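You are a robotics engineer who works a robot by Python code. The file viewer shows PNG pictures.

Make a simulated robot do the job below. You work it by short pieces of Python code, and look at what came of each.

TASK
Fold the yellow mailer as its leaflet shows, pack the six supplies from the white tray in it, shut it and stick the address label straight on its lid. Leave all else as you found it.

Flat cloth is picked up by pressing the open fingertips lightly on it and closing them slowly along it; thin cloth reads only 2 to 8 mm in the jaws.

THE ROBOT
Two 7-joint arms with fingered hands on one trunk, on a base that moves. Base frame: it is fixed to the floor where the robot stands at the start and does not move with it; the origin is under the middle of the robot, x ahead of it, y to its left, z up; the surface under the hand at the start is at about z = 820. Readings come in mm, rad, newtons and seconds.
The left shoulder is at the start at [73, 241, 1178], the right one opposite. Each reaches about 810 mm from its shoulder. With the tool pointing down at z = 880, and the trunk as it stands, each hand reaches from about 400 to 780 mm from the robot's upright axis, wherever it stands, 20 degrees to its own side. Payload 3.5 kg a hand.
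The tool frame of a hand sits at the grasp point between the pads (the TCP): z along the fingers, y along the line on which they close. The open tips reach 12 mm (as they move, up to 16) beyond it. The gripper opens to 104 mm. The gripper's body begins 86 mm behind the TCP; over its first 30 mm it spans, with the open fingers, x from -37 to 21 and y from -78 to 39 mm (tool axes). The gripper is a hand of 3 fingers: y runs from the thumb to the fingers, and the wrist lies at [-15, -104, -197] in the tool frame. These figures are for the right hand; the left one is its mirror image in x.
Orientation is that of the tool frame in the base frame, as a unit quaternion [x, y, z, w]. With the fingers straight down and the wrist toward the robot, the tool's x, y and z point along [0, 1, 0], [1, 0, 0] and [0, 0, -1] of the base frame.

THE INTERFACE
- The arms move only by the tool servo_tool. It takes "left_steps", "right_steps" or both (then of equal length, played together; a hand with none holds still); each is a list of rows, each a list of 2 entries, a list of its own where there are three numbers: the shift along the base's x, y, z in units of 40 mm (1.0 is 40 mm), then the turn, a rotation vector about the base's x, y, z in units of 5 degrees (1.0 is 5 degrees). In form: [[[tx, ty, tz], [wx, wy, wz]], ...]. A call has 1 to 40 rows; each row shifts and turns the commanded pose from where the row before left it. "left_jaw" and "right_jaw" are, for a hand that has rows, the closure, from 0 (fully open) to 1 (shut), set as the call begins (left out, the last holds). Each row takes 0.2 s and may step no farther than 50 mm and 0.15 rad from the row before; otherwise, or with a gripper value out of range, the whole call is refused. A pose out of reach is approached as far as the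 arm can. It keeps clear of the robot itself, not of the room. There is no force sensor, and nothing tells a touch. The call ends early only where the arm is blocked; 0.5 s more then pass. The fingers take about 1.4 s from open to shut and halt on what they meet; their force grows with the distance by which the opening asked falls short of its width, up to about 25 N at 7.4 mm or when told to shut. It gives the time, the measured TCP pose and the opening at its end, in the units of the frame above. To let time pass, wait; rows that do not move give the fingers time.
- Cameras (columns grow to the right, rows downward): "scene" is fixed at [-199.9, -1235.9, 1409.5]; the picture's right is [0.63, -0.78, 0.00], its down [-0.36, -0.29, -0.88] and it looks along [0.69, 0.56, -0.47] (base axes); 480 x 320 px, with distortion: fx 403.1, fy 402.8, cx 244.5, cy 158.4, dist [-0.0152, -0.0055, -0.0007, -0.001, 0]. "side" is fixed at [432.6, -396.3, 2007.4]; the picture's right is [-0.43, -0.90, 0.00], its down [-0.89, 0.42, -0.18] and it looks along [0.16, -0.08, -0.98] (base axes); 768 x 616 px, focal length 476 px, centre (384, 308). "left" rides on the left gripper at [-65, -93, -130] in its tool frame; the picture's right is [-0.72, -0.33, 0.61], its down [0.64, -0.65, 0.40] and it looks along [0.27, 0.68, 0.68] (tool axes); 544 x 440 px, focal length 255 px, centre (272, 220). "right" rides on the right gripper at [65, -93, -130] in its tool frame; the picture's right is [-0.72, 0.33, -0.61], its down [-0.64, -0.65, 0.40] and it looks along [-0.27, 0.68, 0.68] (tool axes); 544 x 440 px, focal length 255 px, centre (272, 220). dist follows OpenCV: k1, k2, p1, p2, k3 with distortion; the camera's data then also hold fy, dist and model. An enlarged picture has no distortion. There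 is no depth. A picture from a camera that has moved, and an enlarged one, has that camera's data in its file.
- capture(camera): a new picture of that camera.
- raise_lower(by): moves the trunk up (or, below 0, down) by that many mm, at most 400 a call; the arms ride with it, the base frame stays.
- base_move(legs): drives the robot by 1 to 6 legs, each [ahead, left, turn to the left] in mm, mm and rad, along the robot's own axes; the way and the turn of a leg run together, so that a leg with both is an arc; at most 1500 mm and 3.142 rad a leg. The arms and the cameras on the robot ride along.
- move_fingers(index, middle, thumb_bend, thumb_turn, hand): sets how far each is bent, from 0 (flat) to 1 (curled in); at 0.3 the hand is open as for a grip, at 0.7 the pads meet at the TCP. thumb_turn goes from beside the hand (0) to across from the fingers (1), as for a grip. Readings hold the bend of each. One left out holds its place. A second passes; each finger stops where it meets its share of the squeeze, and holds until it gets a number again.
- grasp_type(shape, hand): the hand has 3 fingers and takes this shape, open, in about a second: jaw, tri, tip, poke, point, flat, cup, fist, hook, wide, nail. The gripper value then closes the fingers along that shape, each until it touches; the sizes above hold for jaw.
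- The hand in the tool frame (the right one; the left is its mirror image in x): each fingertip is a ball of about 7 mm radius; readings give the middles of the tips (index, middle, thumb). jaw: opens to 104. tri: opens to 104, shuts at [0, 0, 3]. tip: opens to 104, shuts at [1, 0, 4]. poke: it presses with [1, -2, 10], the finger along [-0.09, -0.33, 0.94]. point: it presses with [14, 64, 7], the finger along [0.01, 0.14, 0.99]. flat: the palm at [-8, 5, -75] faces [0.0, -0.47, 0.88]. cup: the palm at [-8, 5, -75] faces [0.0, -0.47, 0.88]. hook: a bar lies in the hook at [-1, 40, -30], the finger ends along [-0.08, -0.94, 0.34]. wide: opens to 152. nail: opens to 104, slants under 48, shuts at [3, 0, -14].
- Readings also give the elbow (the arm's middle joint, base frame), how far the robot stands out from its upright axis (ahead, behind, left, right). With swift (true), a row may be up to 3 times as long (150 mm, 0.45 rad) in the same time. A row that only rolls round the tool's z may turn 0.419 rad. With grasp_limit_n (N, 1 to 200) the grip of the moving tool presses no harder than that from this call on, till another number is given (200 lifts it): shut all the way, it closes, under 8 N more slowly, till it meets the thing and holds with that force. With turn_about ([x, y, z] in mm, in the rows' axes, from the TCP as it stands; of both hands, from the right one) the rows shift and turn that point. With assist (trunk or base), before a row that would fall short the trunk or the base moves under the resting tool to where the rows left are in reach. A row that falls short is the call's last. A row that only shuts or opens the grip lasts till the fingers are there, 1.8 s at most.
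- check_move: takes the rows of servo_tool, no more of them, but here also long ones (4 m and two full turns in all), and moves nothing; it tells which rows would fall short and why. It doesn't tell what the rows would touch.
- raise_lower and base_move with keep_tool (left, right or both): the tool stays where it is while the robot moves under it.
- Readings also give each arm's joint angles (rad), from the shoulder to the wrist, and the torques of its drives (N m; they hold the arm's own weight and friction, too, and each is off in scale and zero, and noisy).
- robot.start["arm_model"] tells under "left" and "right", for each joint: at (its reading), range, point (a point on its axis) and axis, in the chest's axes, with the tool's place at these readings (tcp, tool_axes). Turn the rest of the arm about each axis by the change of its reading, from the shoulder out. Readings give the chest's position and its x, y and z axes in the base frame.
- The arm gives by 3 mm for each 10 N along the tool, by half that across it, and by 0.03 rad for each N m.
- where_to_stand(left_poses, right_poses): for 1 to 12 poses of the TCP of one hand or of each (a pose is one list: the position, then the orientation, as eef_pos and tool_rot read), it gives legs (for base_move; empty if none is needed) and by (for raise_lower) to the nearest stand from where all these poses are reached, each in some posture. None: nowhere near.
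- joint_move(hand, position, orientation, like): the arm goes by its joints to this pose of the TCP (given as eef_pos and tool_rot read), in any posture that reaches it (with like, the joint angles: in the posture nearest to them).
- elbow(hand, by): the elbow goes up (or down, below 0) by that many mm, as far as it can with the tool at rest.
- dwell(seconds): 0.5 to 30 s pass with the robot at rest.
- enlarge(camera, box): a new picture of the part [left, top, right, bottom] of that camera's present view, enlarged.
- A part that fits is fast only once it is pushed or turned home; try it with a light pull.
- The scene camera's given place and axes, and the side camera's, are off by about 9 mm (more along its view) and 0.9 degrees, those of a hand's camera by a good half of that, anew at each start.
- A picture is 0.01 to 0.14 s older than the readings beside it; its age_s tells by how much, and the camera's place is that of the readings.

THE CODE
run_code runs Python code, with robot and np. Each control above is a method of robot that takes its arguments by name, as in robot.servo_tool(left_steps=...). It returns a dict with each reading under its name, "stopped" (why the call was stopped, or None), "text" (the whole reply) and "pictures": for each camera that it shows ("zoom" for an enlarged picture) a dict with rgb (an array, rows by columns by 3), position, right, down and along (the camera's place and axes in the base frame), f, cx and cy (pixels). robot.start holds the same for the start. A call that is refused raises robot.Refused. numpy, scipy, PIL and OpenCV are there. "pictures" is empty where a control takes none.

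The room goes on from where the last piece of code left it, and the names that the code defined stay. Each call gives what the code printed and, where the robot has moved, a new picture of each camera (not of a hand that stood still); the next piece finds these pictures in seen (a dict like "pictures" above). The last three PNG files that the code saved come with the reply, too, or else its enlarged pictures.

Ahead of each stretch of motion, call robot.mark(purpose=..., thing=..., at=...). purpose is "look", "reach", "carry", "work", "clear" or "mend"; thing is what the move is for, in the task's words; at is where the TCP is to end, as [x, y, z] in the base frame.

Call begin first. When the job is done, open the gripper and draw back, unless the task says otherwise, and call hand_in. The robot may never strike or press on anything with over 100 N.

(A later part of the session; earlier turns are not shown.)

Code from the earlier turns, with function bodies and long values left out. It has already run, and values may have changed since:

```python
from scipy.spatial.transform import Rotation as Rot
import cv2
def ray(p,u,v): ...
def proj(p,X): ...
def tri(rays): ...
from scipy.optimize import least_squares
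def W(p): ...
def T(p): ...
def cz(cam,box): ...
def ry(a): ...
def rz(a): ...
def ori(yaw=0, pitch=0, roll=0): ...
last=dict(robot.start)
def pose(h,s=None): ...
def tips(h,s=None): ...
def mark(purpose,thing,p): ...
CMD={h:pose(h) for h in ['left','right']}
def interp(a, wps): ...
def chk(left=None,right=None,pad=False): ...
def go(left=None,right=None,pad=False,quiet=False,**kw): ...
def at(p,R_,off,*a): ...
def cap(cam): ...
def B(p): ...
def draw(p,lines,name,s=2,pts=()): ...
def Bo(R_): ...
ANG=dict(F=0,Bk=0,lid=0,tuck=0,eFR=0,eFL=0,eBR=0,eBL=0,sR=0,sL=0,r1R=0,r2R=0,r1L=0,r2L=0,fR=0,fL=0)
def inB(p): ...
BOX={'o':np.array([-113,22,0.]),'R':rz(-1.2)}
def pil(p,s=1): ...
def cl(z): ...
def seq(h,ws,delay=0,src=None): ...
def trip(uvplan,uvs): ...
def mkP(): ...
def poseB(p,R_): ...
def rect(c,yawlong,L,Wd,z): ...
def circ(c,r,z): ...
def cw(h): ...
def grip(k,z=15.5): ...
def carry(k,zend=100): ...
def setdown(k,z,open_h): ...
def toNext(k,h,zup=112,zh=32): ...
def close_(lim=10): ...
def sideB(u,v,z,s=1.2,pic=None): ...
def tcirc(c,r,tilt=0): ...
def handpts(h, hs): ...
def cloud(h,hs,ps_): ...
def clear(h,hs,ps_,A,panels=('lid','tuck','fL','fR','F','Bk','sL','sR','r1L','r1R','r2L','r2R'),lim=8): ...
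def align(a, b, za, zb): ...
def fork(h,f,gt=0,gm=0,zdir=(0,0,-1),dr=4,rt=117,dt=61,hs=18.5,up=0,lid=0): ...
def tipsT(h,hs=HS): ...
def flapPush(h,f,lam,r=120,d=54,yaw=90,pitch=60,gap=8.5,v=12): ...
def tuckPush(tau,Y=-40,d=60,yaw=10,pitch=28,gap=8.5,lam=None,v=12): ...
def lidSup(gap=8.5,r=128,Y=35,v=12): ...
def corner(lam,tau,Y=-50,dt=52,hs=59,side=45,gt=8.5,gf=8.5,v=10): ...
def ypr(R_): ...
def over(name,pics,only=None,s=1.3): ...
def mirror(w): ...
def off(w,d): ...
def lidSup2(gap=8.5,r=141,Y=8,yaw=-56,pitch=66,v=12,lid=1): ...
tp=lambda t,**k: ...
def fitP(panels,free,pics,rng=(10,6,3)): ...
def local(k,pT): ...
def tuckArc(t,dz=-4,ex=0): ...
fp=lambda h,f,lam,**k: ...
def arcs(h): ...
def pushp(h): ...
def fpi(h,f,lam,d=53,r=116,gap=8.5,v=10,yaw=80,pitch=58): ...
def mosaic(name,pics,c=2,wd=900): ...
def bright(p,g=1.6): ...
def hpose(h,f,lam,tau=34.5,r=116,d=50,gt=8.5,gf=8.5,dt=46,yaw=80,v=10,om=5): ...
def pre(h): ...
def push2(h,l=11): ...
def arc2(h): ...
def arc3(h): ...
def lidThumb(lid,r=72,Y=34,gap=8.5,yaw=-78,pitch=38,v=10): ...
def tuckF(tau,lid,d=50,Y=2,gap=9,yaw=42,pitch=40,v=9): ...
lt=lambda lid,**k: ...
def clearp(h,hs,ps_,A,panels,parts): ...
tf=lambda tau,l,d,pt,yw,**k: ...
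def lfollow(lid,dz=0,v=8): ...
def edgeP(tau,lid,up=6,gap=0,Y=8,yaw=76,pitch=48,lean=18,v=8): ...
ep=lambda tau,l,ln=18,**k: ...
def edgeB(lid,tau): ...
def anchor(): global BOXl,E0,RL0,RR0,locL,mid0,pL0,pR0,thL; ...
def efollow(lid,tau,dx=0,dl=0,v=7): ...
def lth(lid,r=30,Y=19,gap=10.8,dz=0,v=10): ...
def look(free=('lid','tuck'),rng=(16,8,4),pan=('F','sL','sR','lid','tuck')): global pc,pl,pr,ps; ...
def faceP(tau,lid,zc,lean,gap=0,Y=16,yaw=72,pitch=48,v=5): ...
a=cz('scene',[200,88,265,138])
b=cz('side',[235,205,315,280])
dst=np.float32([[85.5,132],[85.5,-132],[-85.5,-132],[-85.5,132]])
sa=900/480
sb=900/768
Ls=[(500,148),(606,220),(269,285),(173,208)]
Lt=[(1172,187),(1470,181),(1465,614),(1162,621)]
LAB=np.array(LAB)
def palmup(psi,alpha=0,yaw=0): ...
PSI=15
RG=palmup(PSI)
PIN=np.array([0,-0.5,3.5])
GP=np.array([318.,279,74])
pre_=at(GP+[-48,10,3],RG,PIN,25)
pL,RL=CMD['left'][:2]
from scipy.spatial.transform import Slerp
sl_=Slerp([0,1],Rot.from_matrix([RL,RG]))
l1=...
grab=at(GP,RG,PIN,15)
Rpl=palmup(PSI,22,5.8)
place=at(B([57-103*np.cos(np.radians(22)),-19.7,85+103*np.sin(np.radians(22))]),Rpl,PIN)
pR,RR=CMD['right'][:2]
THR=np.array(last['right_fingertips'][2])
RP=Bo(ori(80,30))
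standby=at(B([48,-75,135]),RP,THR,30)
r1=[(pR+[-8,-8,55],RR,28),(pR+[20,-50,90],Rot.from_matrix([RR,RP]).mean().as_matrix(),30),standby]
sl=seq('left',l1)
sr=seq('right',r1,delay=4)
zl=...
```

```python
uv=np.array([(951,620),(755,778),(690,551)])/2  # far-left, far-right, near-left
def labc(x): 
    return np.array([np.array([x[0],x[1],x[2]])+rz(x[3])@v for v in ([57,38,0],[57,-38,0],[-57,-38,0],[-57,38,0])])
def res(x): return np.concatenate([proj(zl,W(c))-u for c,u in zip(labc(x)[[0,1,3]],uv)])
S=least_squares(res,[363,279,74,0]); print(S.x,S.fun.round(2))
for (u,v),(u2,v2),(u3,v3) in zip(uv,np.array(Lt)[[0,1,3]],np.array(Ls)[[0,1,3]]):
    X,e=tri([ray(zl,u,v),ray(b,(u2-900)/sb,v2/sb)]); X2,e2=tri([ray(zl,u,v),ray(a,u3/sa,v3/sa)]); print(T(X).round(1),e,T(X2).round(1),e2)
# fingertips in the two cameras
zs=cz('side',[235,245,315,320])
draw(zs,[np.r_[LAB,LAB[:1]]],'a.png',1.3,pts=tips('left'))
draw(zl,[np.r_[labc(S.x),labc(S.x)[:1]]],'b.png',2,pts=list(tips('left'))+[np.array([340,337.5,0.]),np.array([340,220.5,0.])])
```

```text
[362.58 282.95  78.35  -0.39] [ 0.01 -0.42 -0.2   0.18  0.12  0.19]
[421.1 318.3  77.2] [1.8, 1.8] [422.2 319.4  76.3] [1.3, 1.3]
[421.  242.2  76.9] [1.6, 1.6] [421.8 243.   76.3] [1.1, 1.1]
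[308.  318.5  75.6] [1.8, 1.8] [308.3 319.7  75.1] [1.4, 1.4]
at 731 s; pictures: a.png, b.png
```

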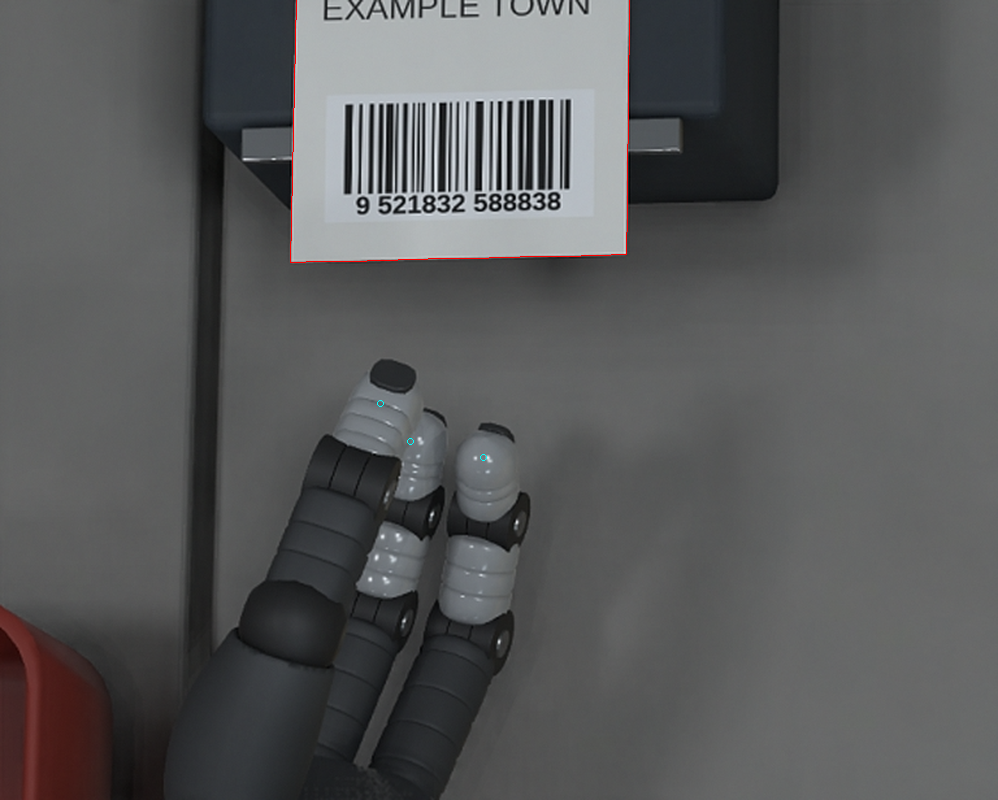

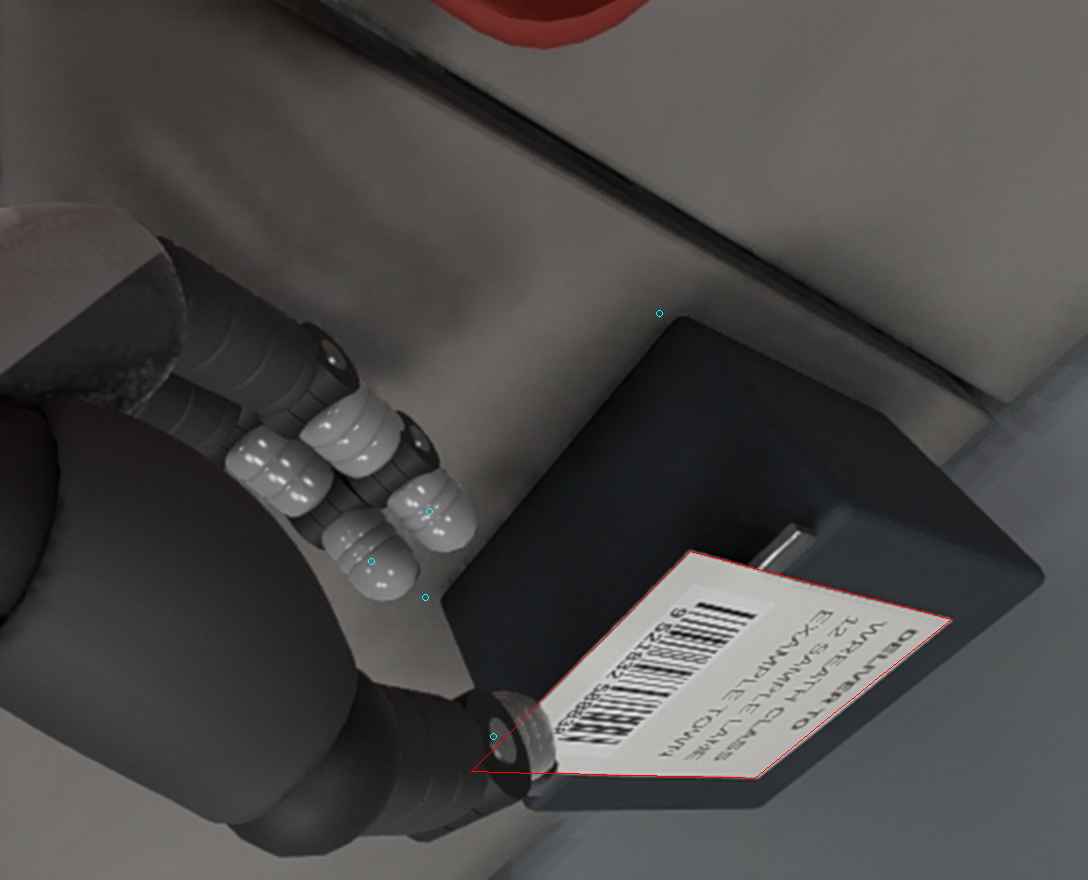

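```python
pl=cap('left'); ps=cz('side',[205,185,335,290]); pc=cap('scene'); pw=cap('side')
LL=[list(LAB)+[LAB[0]]]
draw(pl,LL,'a.png',2,pts=list(tips('left')))
draw(ps,LL,'b.png',1,pts=list(tips('left')))
mosaic('c.png',[pc,pw])
print(tips('left'), pose('left'), last['left_fingertips'])
print([k for k in last.keys()])
```

```text
[[270.09 295.22  51.09]
 [265.96 278.62  51.02]
 [267.56 289.78 100.2 ]] (array([264.89, 290.55,  75.2 ]), array([[-0.26,  0.  ,  0.97],
       [-0.97, -0.  , -0.26],
       [ 0.  , -1.  ,  0.  ]])) [[-5.9, 24.1, 3.8], [11.2, 24.2, 4.1], [0.1, -25.0, 2.8]]
['stopped', 'text', 'time_s', 'left_eef_pos', 'left_tool_rot', 'left_width', 'left_shape', 'left_bend', 'left_fingertips', 'left_joint angles', 'left_joint torques', 'left_elbow', 'right_eef_pos', 'right_tool_rot', 'right_width', 'right_shape', 'right_bend', 'right_fingertips', 'right_joint angles', 'right_joint torques', 'right_elbow', 'trunk travel left (down, up)', 'robot x, y, heading', 'stands out', 'chest position', 'chest axes', 'pictures', 'arm_model', "left joints allow a turn about the tool's z of", "right joints allow a turn about the tool's z of", 'taken', 'stopped in row 5 (left hand)', 'every row is in reach', 'right fingertips at the last pose, as now bent (base frame)']
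at 731 s; pictures: a.png, b.png, c.png
```

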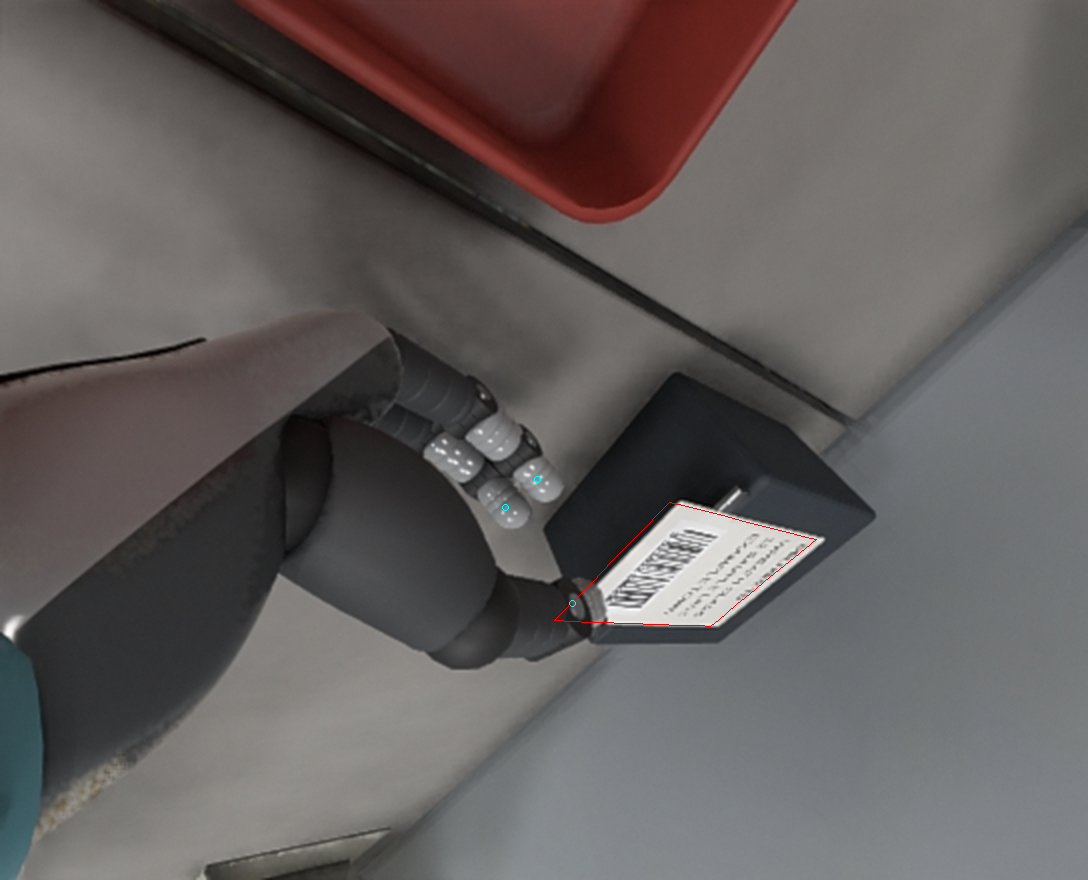

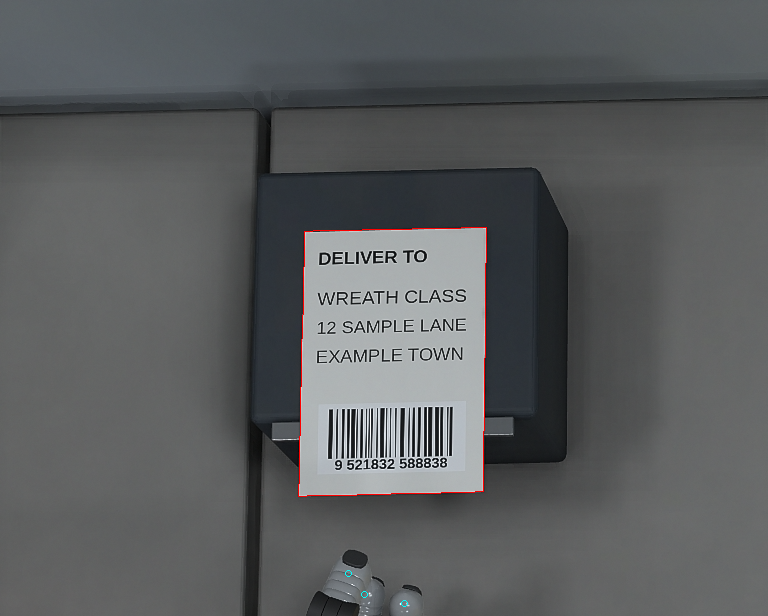

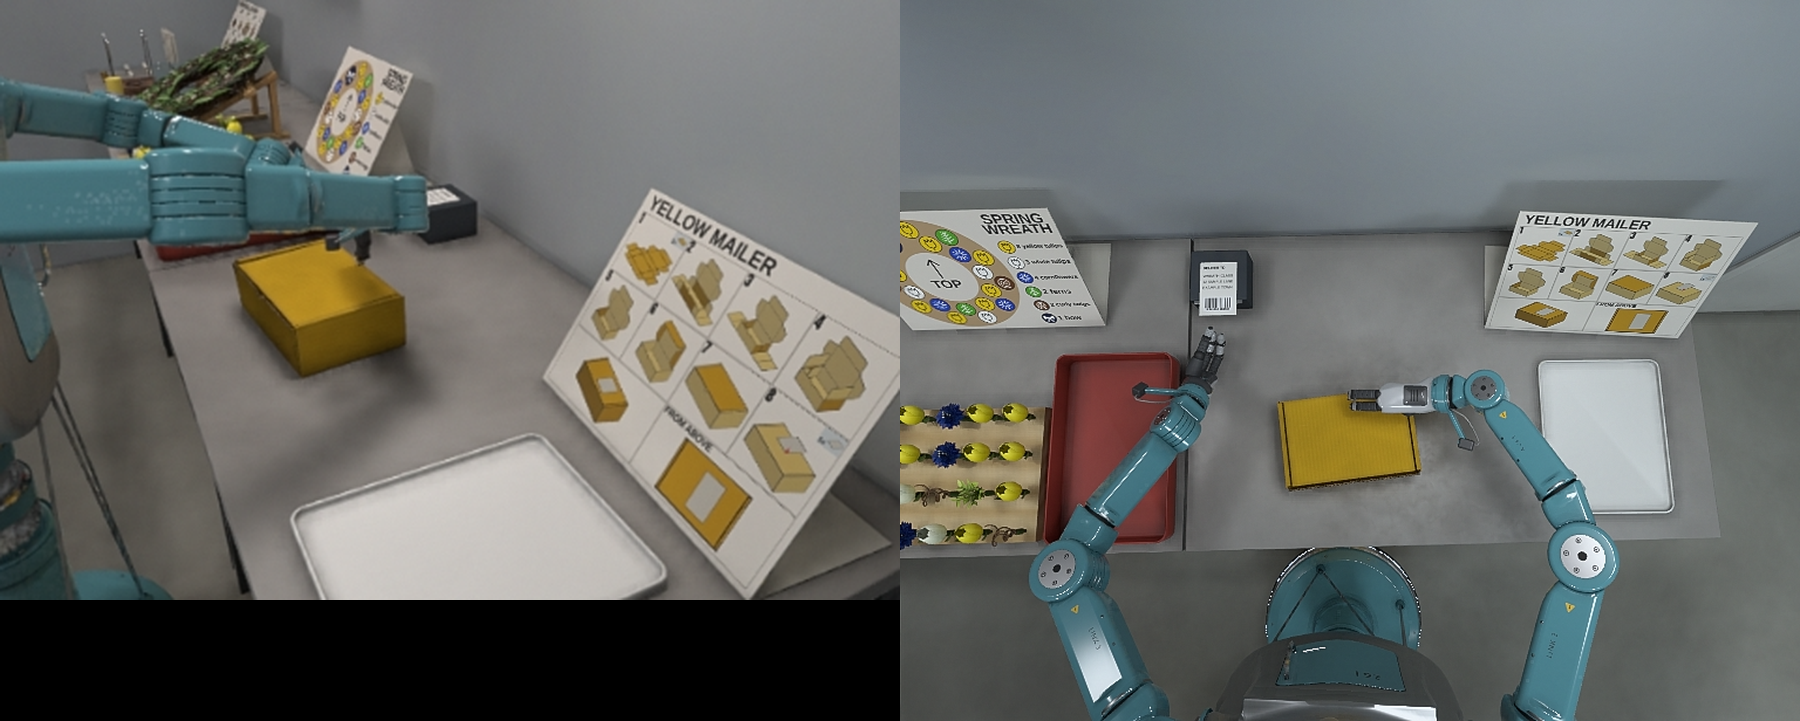

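```python
a=robot.enlarge(camera='scene',box=[380,180,480,280])['pictures']['zoom']
b=robot.enlarge(camera='side',box=[500,220,720,300])['pictures']['zoom']
c=robot.enlarge(camera='side',box=[650,215,720,270])['pictures']['zoom']
d=robot.enlarge(camera='side',box=[590,245,670,295])['pictures']['zoom']
mosaic('a.png',[a,b,c,d])
```

```text
at 731 s; pictures: a.png
```

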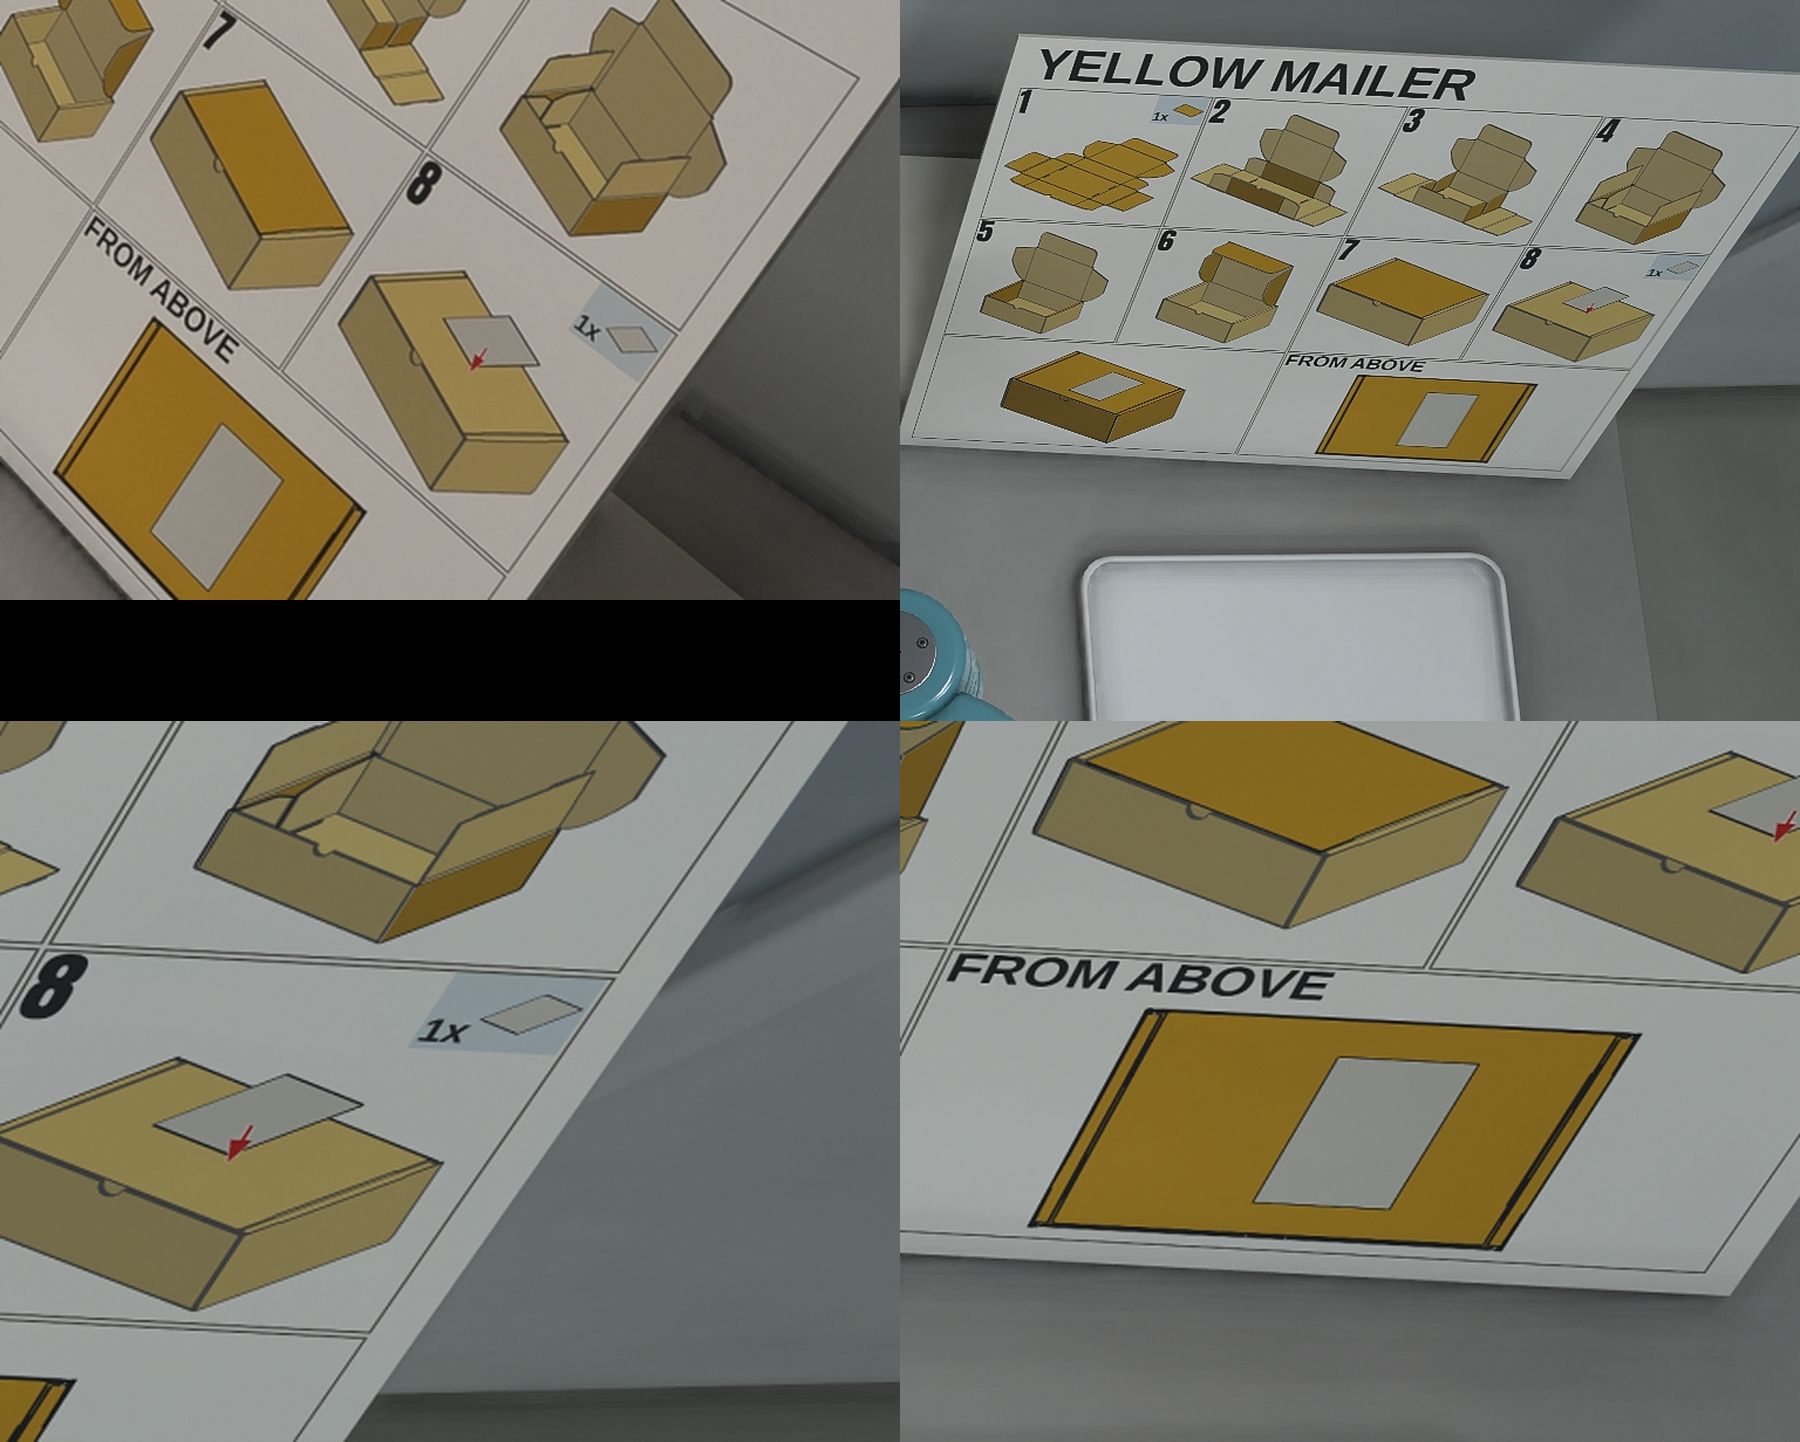

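```python
GP=np.array([319.,279.8,77.0])
w=at(GP,RG,PIN,14)
mark('reach','address label',w[0])
go(left=[w],left_jaw=0.79)
print(tips('left'))
pl=cap('left'); ps=cz('side',[205,185,335,290]); zl=cz('left',[230,210,430,370]); pc=cz('scene',[180,70,280,140])
draw(zl,LL,'a.png',1.5,pts=list(tips('left')))
draw(ps,LL,'b.png',1,pts=list(tips('left')))
draw(pc,LL,'c.png',1,pts=list(tips('left')))
```

```text
left tcp [316.22 281.67  75.2 ] err [ 0.6   0.97 -1.3 ] rot [-0.11 -0.01  0.03] w 22.4 elbow [-126.33  413.19  269.2 ] 
   tips [[320.9, 287.5, 56.4], [318.0, 270.3, 57.5], [318.8, 280.4, 94.1]] q [1.384, 0.609, -1.56, 0.997, -2.168, 0.389, 0.56]
[[320.9  287.53  56.39]
 [317.95 270.31  57.52]
 [318.76 280.41  94.1 ]]
at 732 s; pictures: scene, left, side, a.png, b.png, c.png
```

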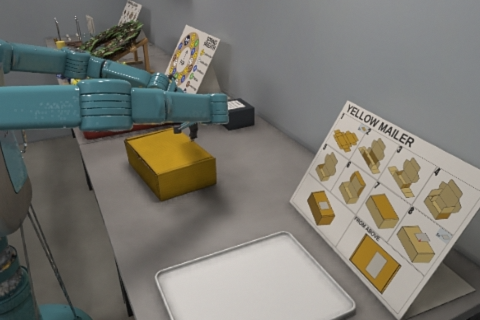

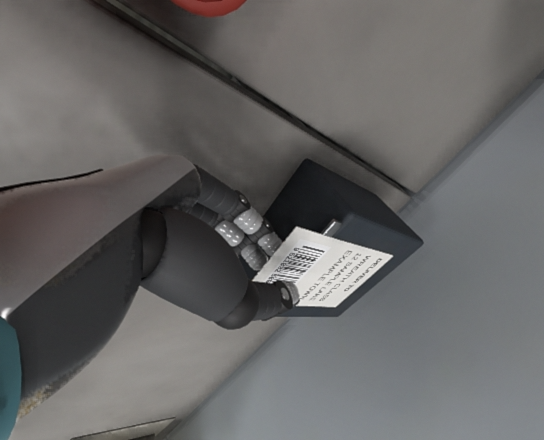

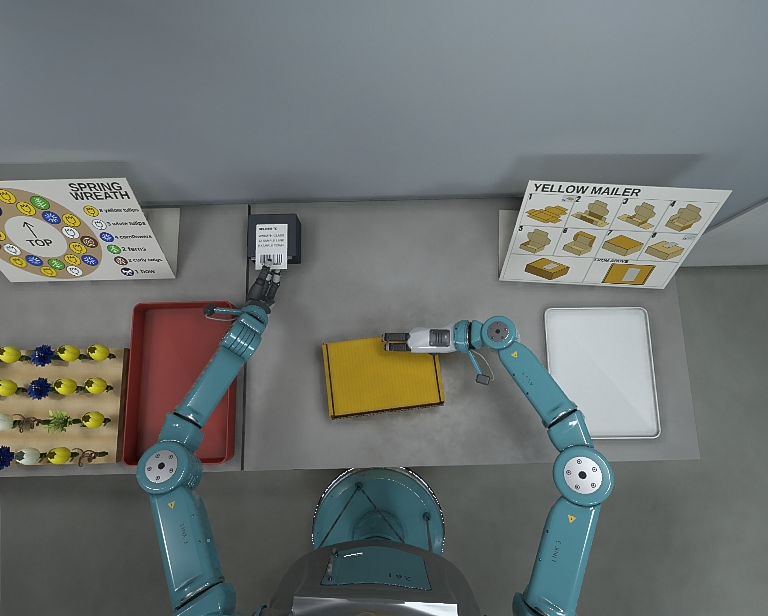

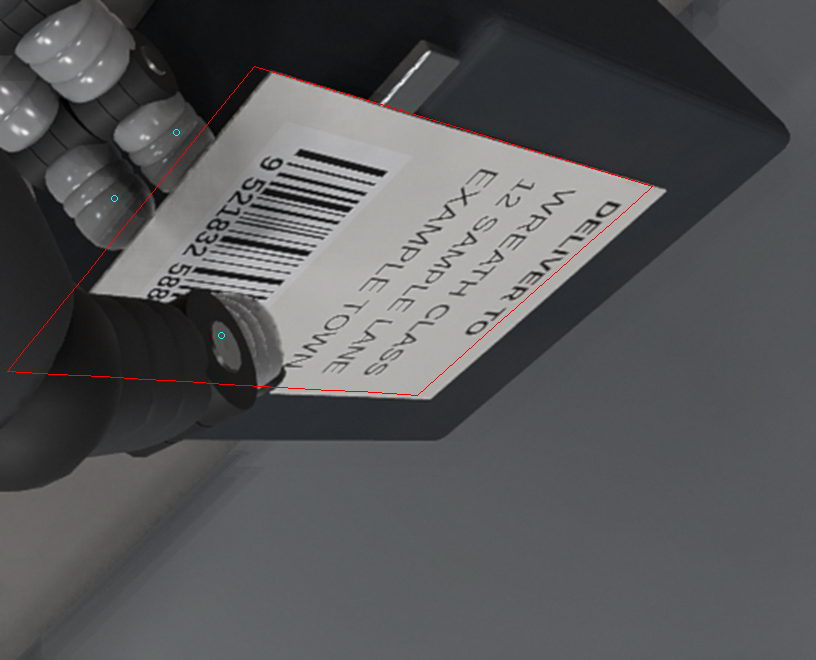

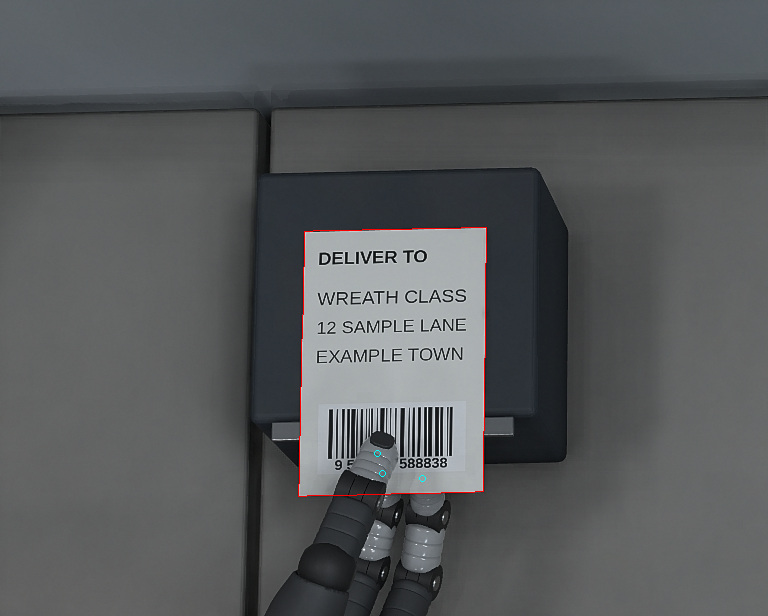

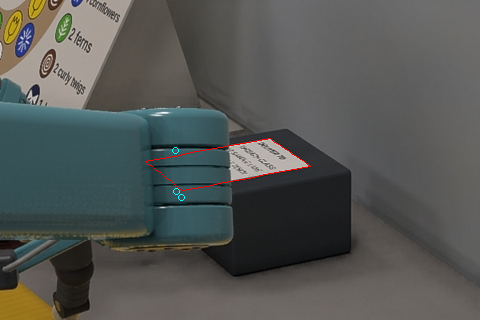

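```python
p,R_=CMD['left']
go(left=[(p+[0,0,0.8],R_),(p+[0,0,0.8],R_)],left_jaw=1,grasp_limit_n=6)
print(last['text'][:600])
print(last['left_fingertips'], last['left_bend'])
def lk():
    global zl,ps,pc
    ps=cz('side',[205,185,335,290]); zl=cz('left',[230,210,430,370]); pc=cz('scene',[180,70,280,140])
    draw(zl,LL,'a.png',1.5,pts=list(tips('left')))
    draw(ps,LL,'b.png',1,pts=list(tips('left')))
    draw(pc,LL,'c.png',1,pts=list(tips('left')))
lk()
```

```text
left tcp [316.56 281.39  75.  ] err [ 0.95  0.69 -2.3 ] rot [-0.    0.   -0.07] w 0.2 elbow [-126.33  413.19  269.2 ] 
   tips [[321.6, 286.9, 71.6], [317.4, 269.7, 71.3], [320.2, 280.9, 83.4]] q [1.384, 0.607, -1.56, 0.995, -2.168, 0.389, 0.56]
time_s: 734.1
left_eef_pos: [828.7, -280.3, 894.8]
left_tool_rot: [0.301, -0.64, 0.64, -0.301]
left_width: 0.2
left_shape: jaw
left_bend: [0.71, 0.71, 0.69, 1.0]
left_fingertips: [[-6.6, 3.4, 3.4], [11.1, 3.7, 3.9], [-0.5, -8.4, 3.6]]
left_joint angles: [1.384, 0.607, -1.56, 0.995, -2.168, 0.389, 0.56]
left_joint torques: [11.0, 2.24, 3.03, 1.03, -0.31, -0.34, 0.12]
left_elbow: [480.6, 23.6, 1089.0]
right_eef_pos: [511.2, -471.5, 970.4]
right_tool_rot: [0.236, 0.937, 0.25, 0.064]
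right_width: 51.3
right_shape: wide
right_bend: [0.5, 0.5, 0.5, 1.0]
right_fingertips: [[5.3, 33.3, 3.4], [-10.9, 3
[[-6.6, 3.4, 3.4], [11.1, 3.7, 3.9], [-0.5, -8.4, 3.6]] [0.71, 0.71, 0.69, 1.0]
at 734 s; pictures: scene, left, side, a.png, b.png, c.png
```

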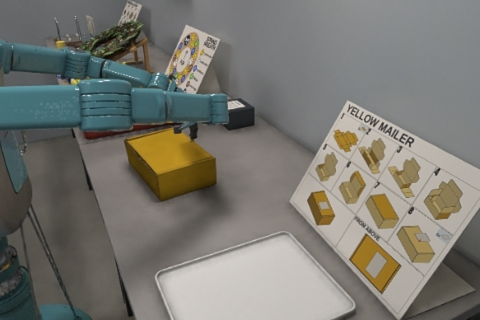

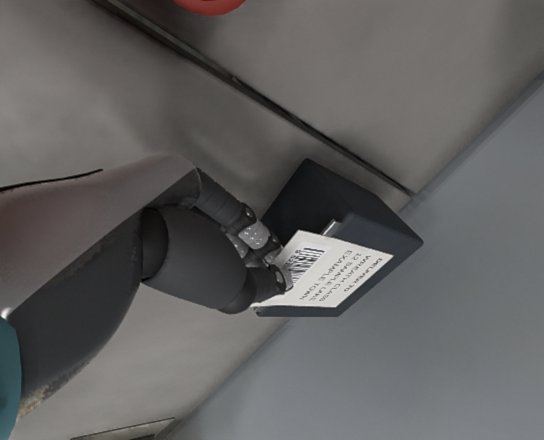

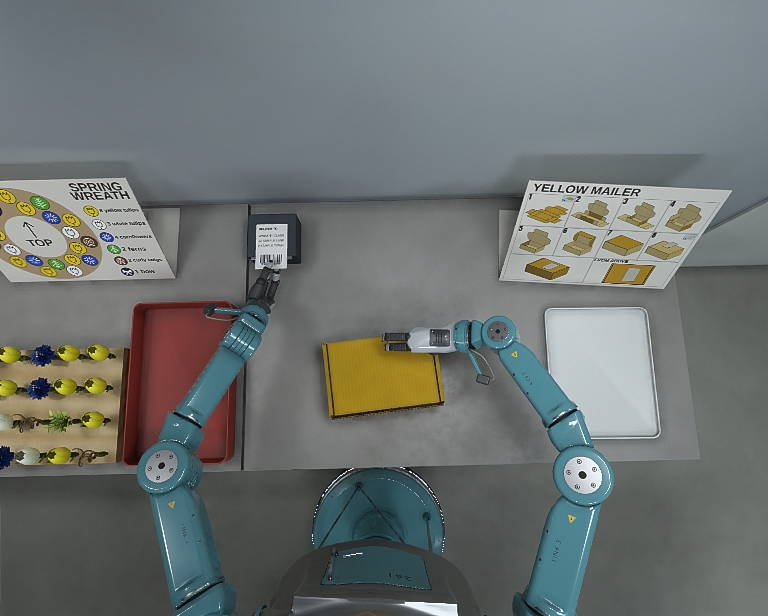

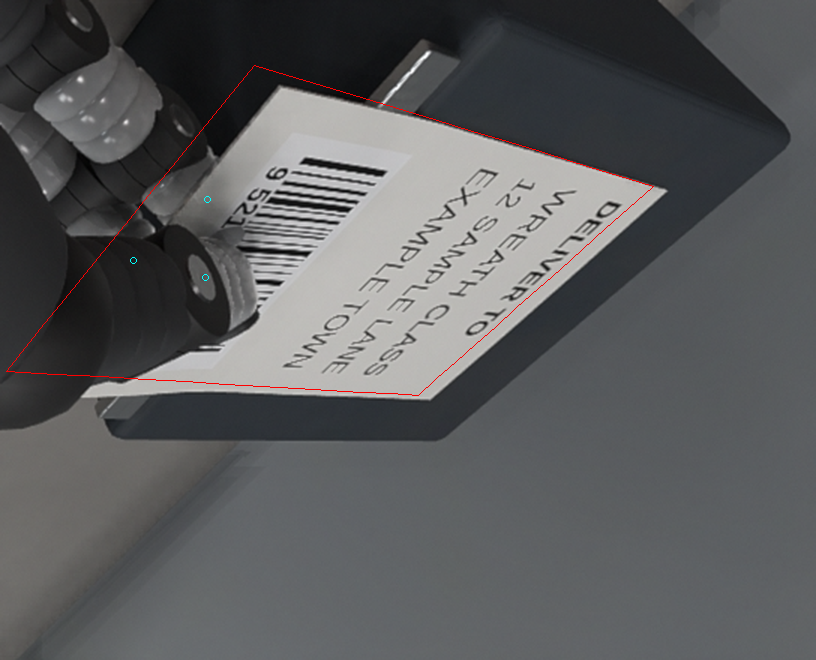

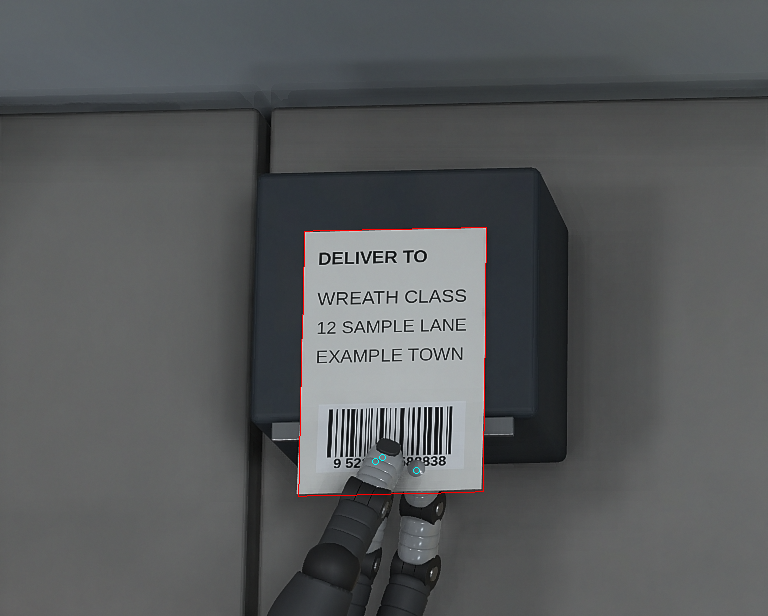

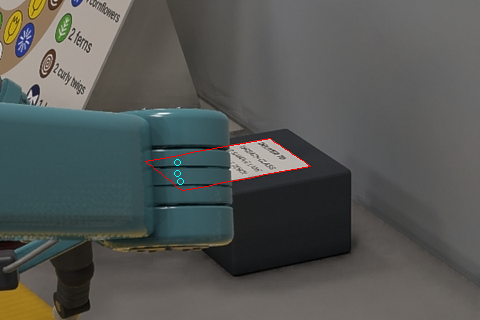

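```python
p,R_=CMD['left']
tgt=p+[-12,0,20]
mark('carry','address label',at(B([57-103*np.cos(np.radians(22)),-19.7,85+103*np.sin(np.radians(22))]),palmup(15,22,5.8),PIN)[0])
go(left=[(tgt,R_,6)])
print(last['left_fingertips'], last['left_bend'], last['left_joint torques'])
lk()
```

```text
left tcp [303.41 280.11  96.  ] err [-0.21 -0.6  -1.3 ] rot [-0.05 -0.06  0.11] w 0.2 elbow [-135.31  432.83  273.8 ] 
   tips [[308.4, 285.6, 92.6], [304.5, 269.6, 93.0], [307.0, 279.7, 104.4]] q [1.395, 0.681, -1.525, 1.145, -2.258, 0.469, 0.649]
[[-6.6, 3.4, 3.4], [9.9, 3.0, 3.8], [-0.5, -8.4, 3.6]] [0.71, 0.71, 0.69, 1.0] [10.87, 2.34, 3.72, 1.35, -0.25, -0.34, 0.06]
at 735 s; pictures: scene, left, side, a.png, b.png, c.png
```

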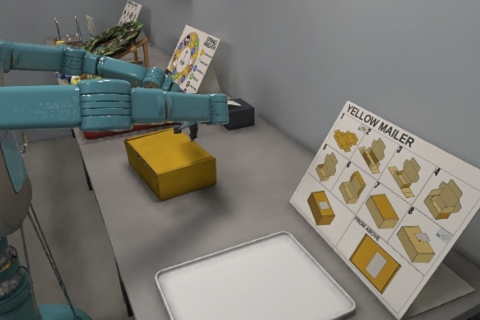

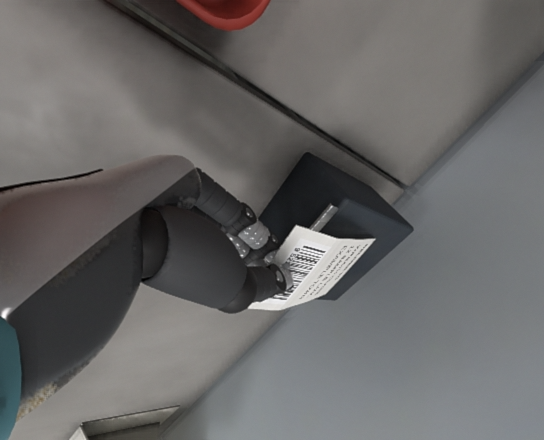

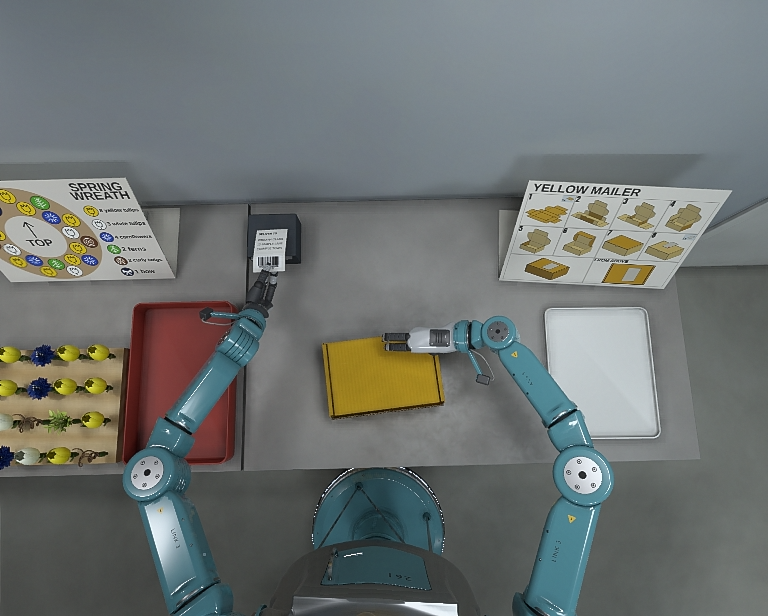

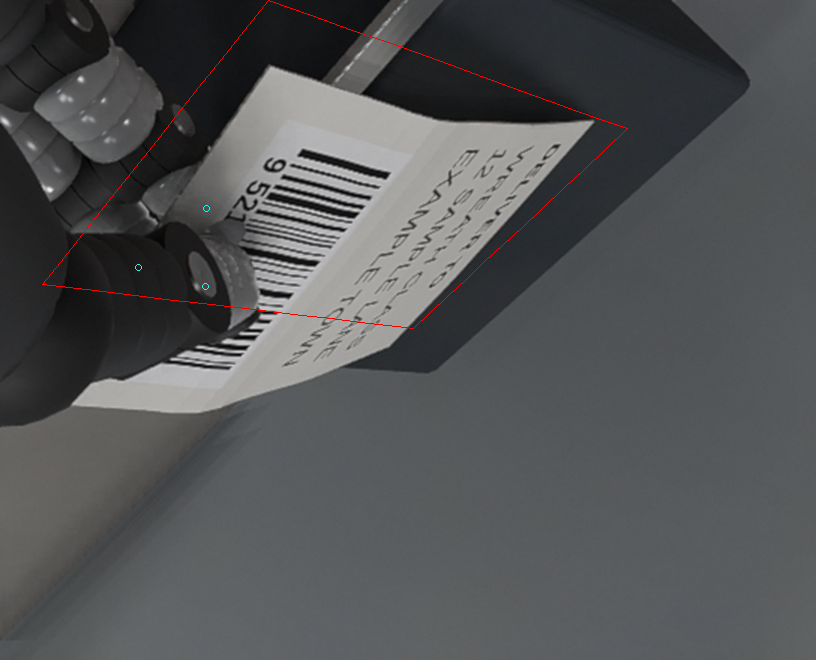

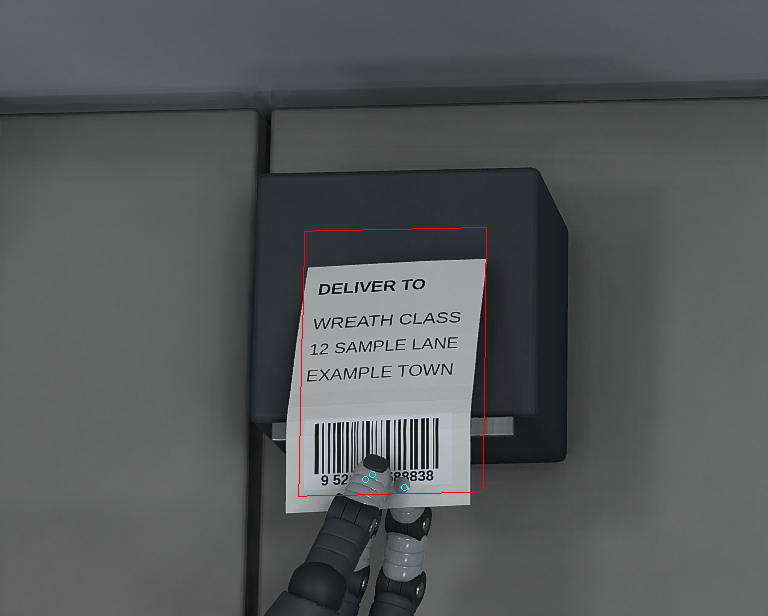

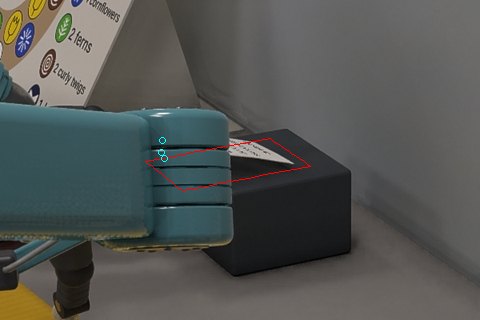

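```python
p,R_=CMD['left']
w1=(p+[-25,-3,40],R_,14)
w2=(np.array([150.,190,150]),palmup(15,0,5.8),28)
chk(left=[w1,w2])
go(left=[w1,w2])
print(last['left_fingertips'], last['left_bend'])
pw=cap('side'); u=proj(pw,W(pose('left')[0]+[45,0,0])); print(u)
ps=cz('side',[int(u[0]-55),int(u[1]-45),int(u[0]+55),int(u[1]+45)]); zl=cz('left',[220,190,420,350]); 
pc0=cap('scene'); v=proj(pc0,W(pose('left')[0]+[45,0,0])); print(v)
pc=cz('scene',[int(v[0]-50),int(v[1]-35),int(v[0]+50),int(v[1]+35)])
draw(zl,[],'a.png',1.5,pts=list(tips('left')))
draw(ps,[],'b.png',1,pts=list(tips('left')))
draw(pc,[],'c.png',1,pts=list(tips('left')))
```

```text
10 rows: every row is in reach
left tcp [148.21 186.9  149.2 ] err [-1.79 -3.1  -0.8 ] rot [ 0.06 -0.05 -0.15] w 0.2 elbow [-160.1   460.87  267.9 ] 
   tips [[152.6, 192.9, 145.8], [150.4, 175.1, 145.6], [151.8, 186.8, 157.6]] q [1.311, 0.794, -1.424, 2.009, -2.768, 1.19, 1.286]
[[-6.6, 3.4, 3.4], [11.3, 3.6, 4.1], [-0.5, -8.4, 3.6]] [0.71, 0.71, 0.69, 1.0]
[304.14 309.29]
[191.65 101.62]
at 738 s; pictures: scene, left, side, a.png, b.png, c.png
```

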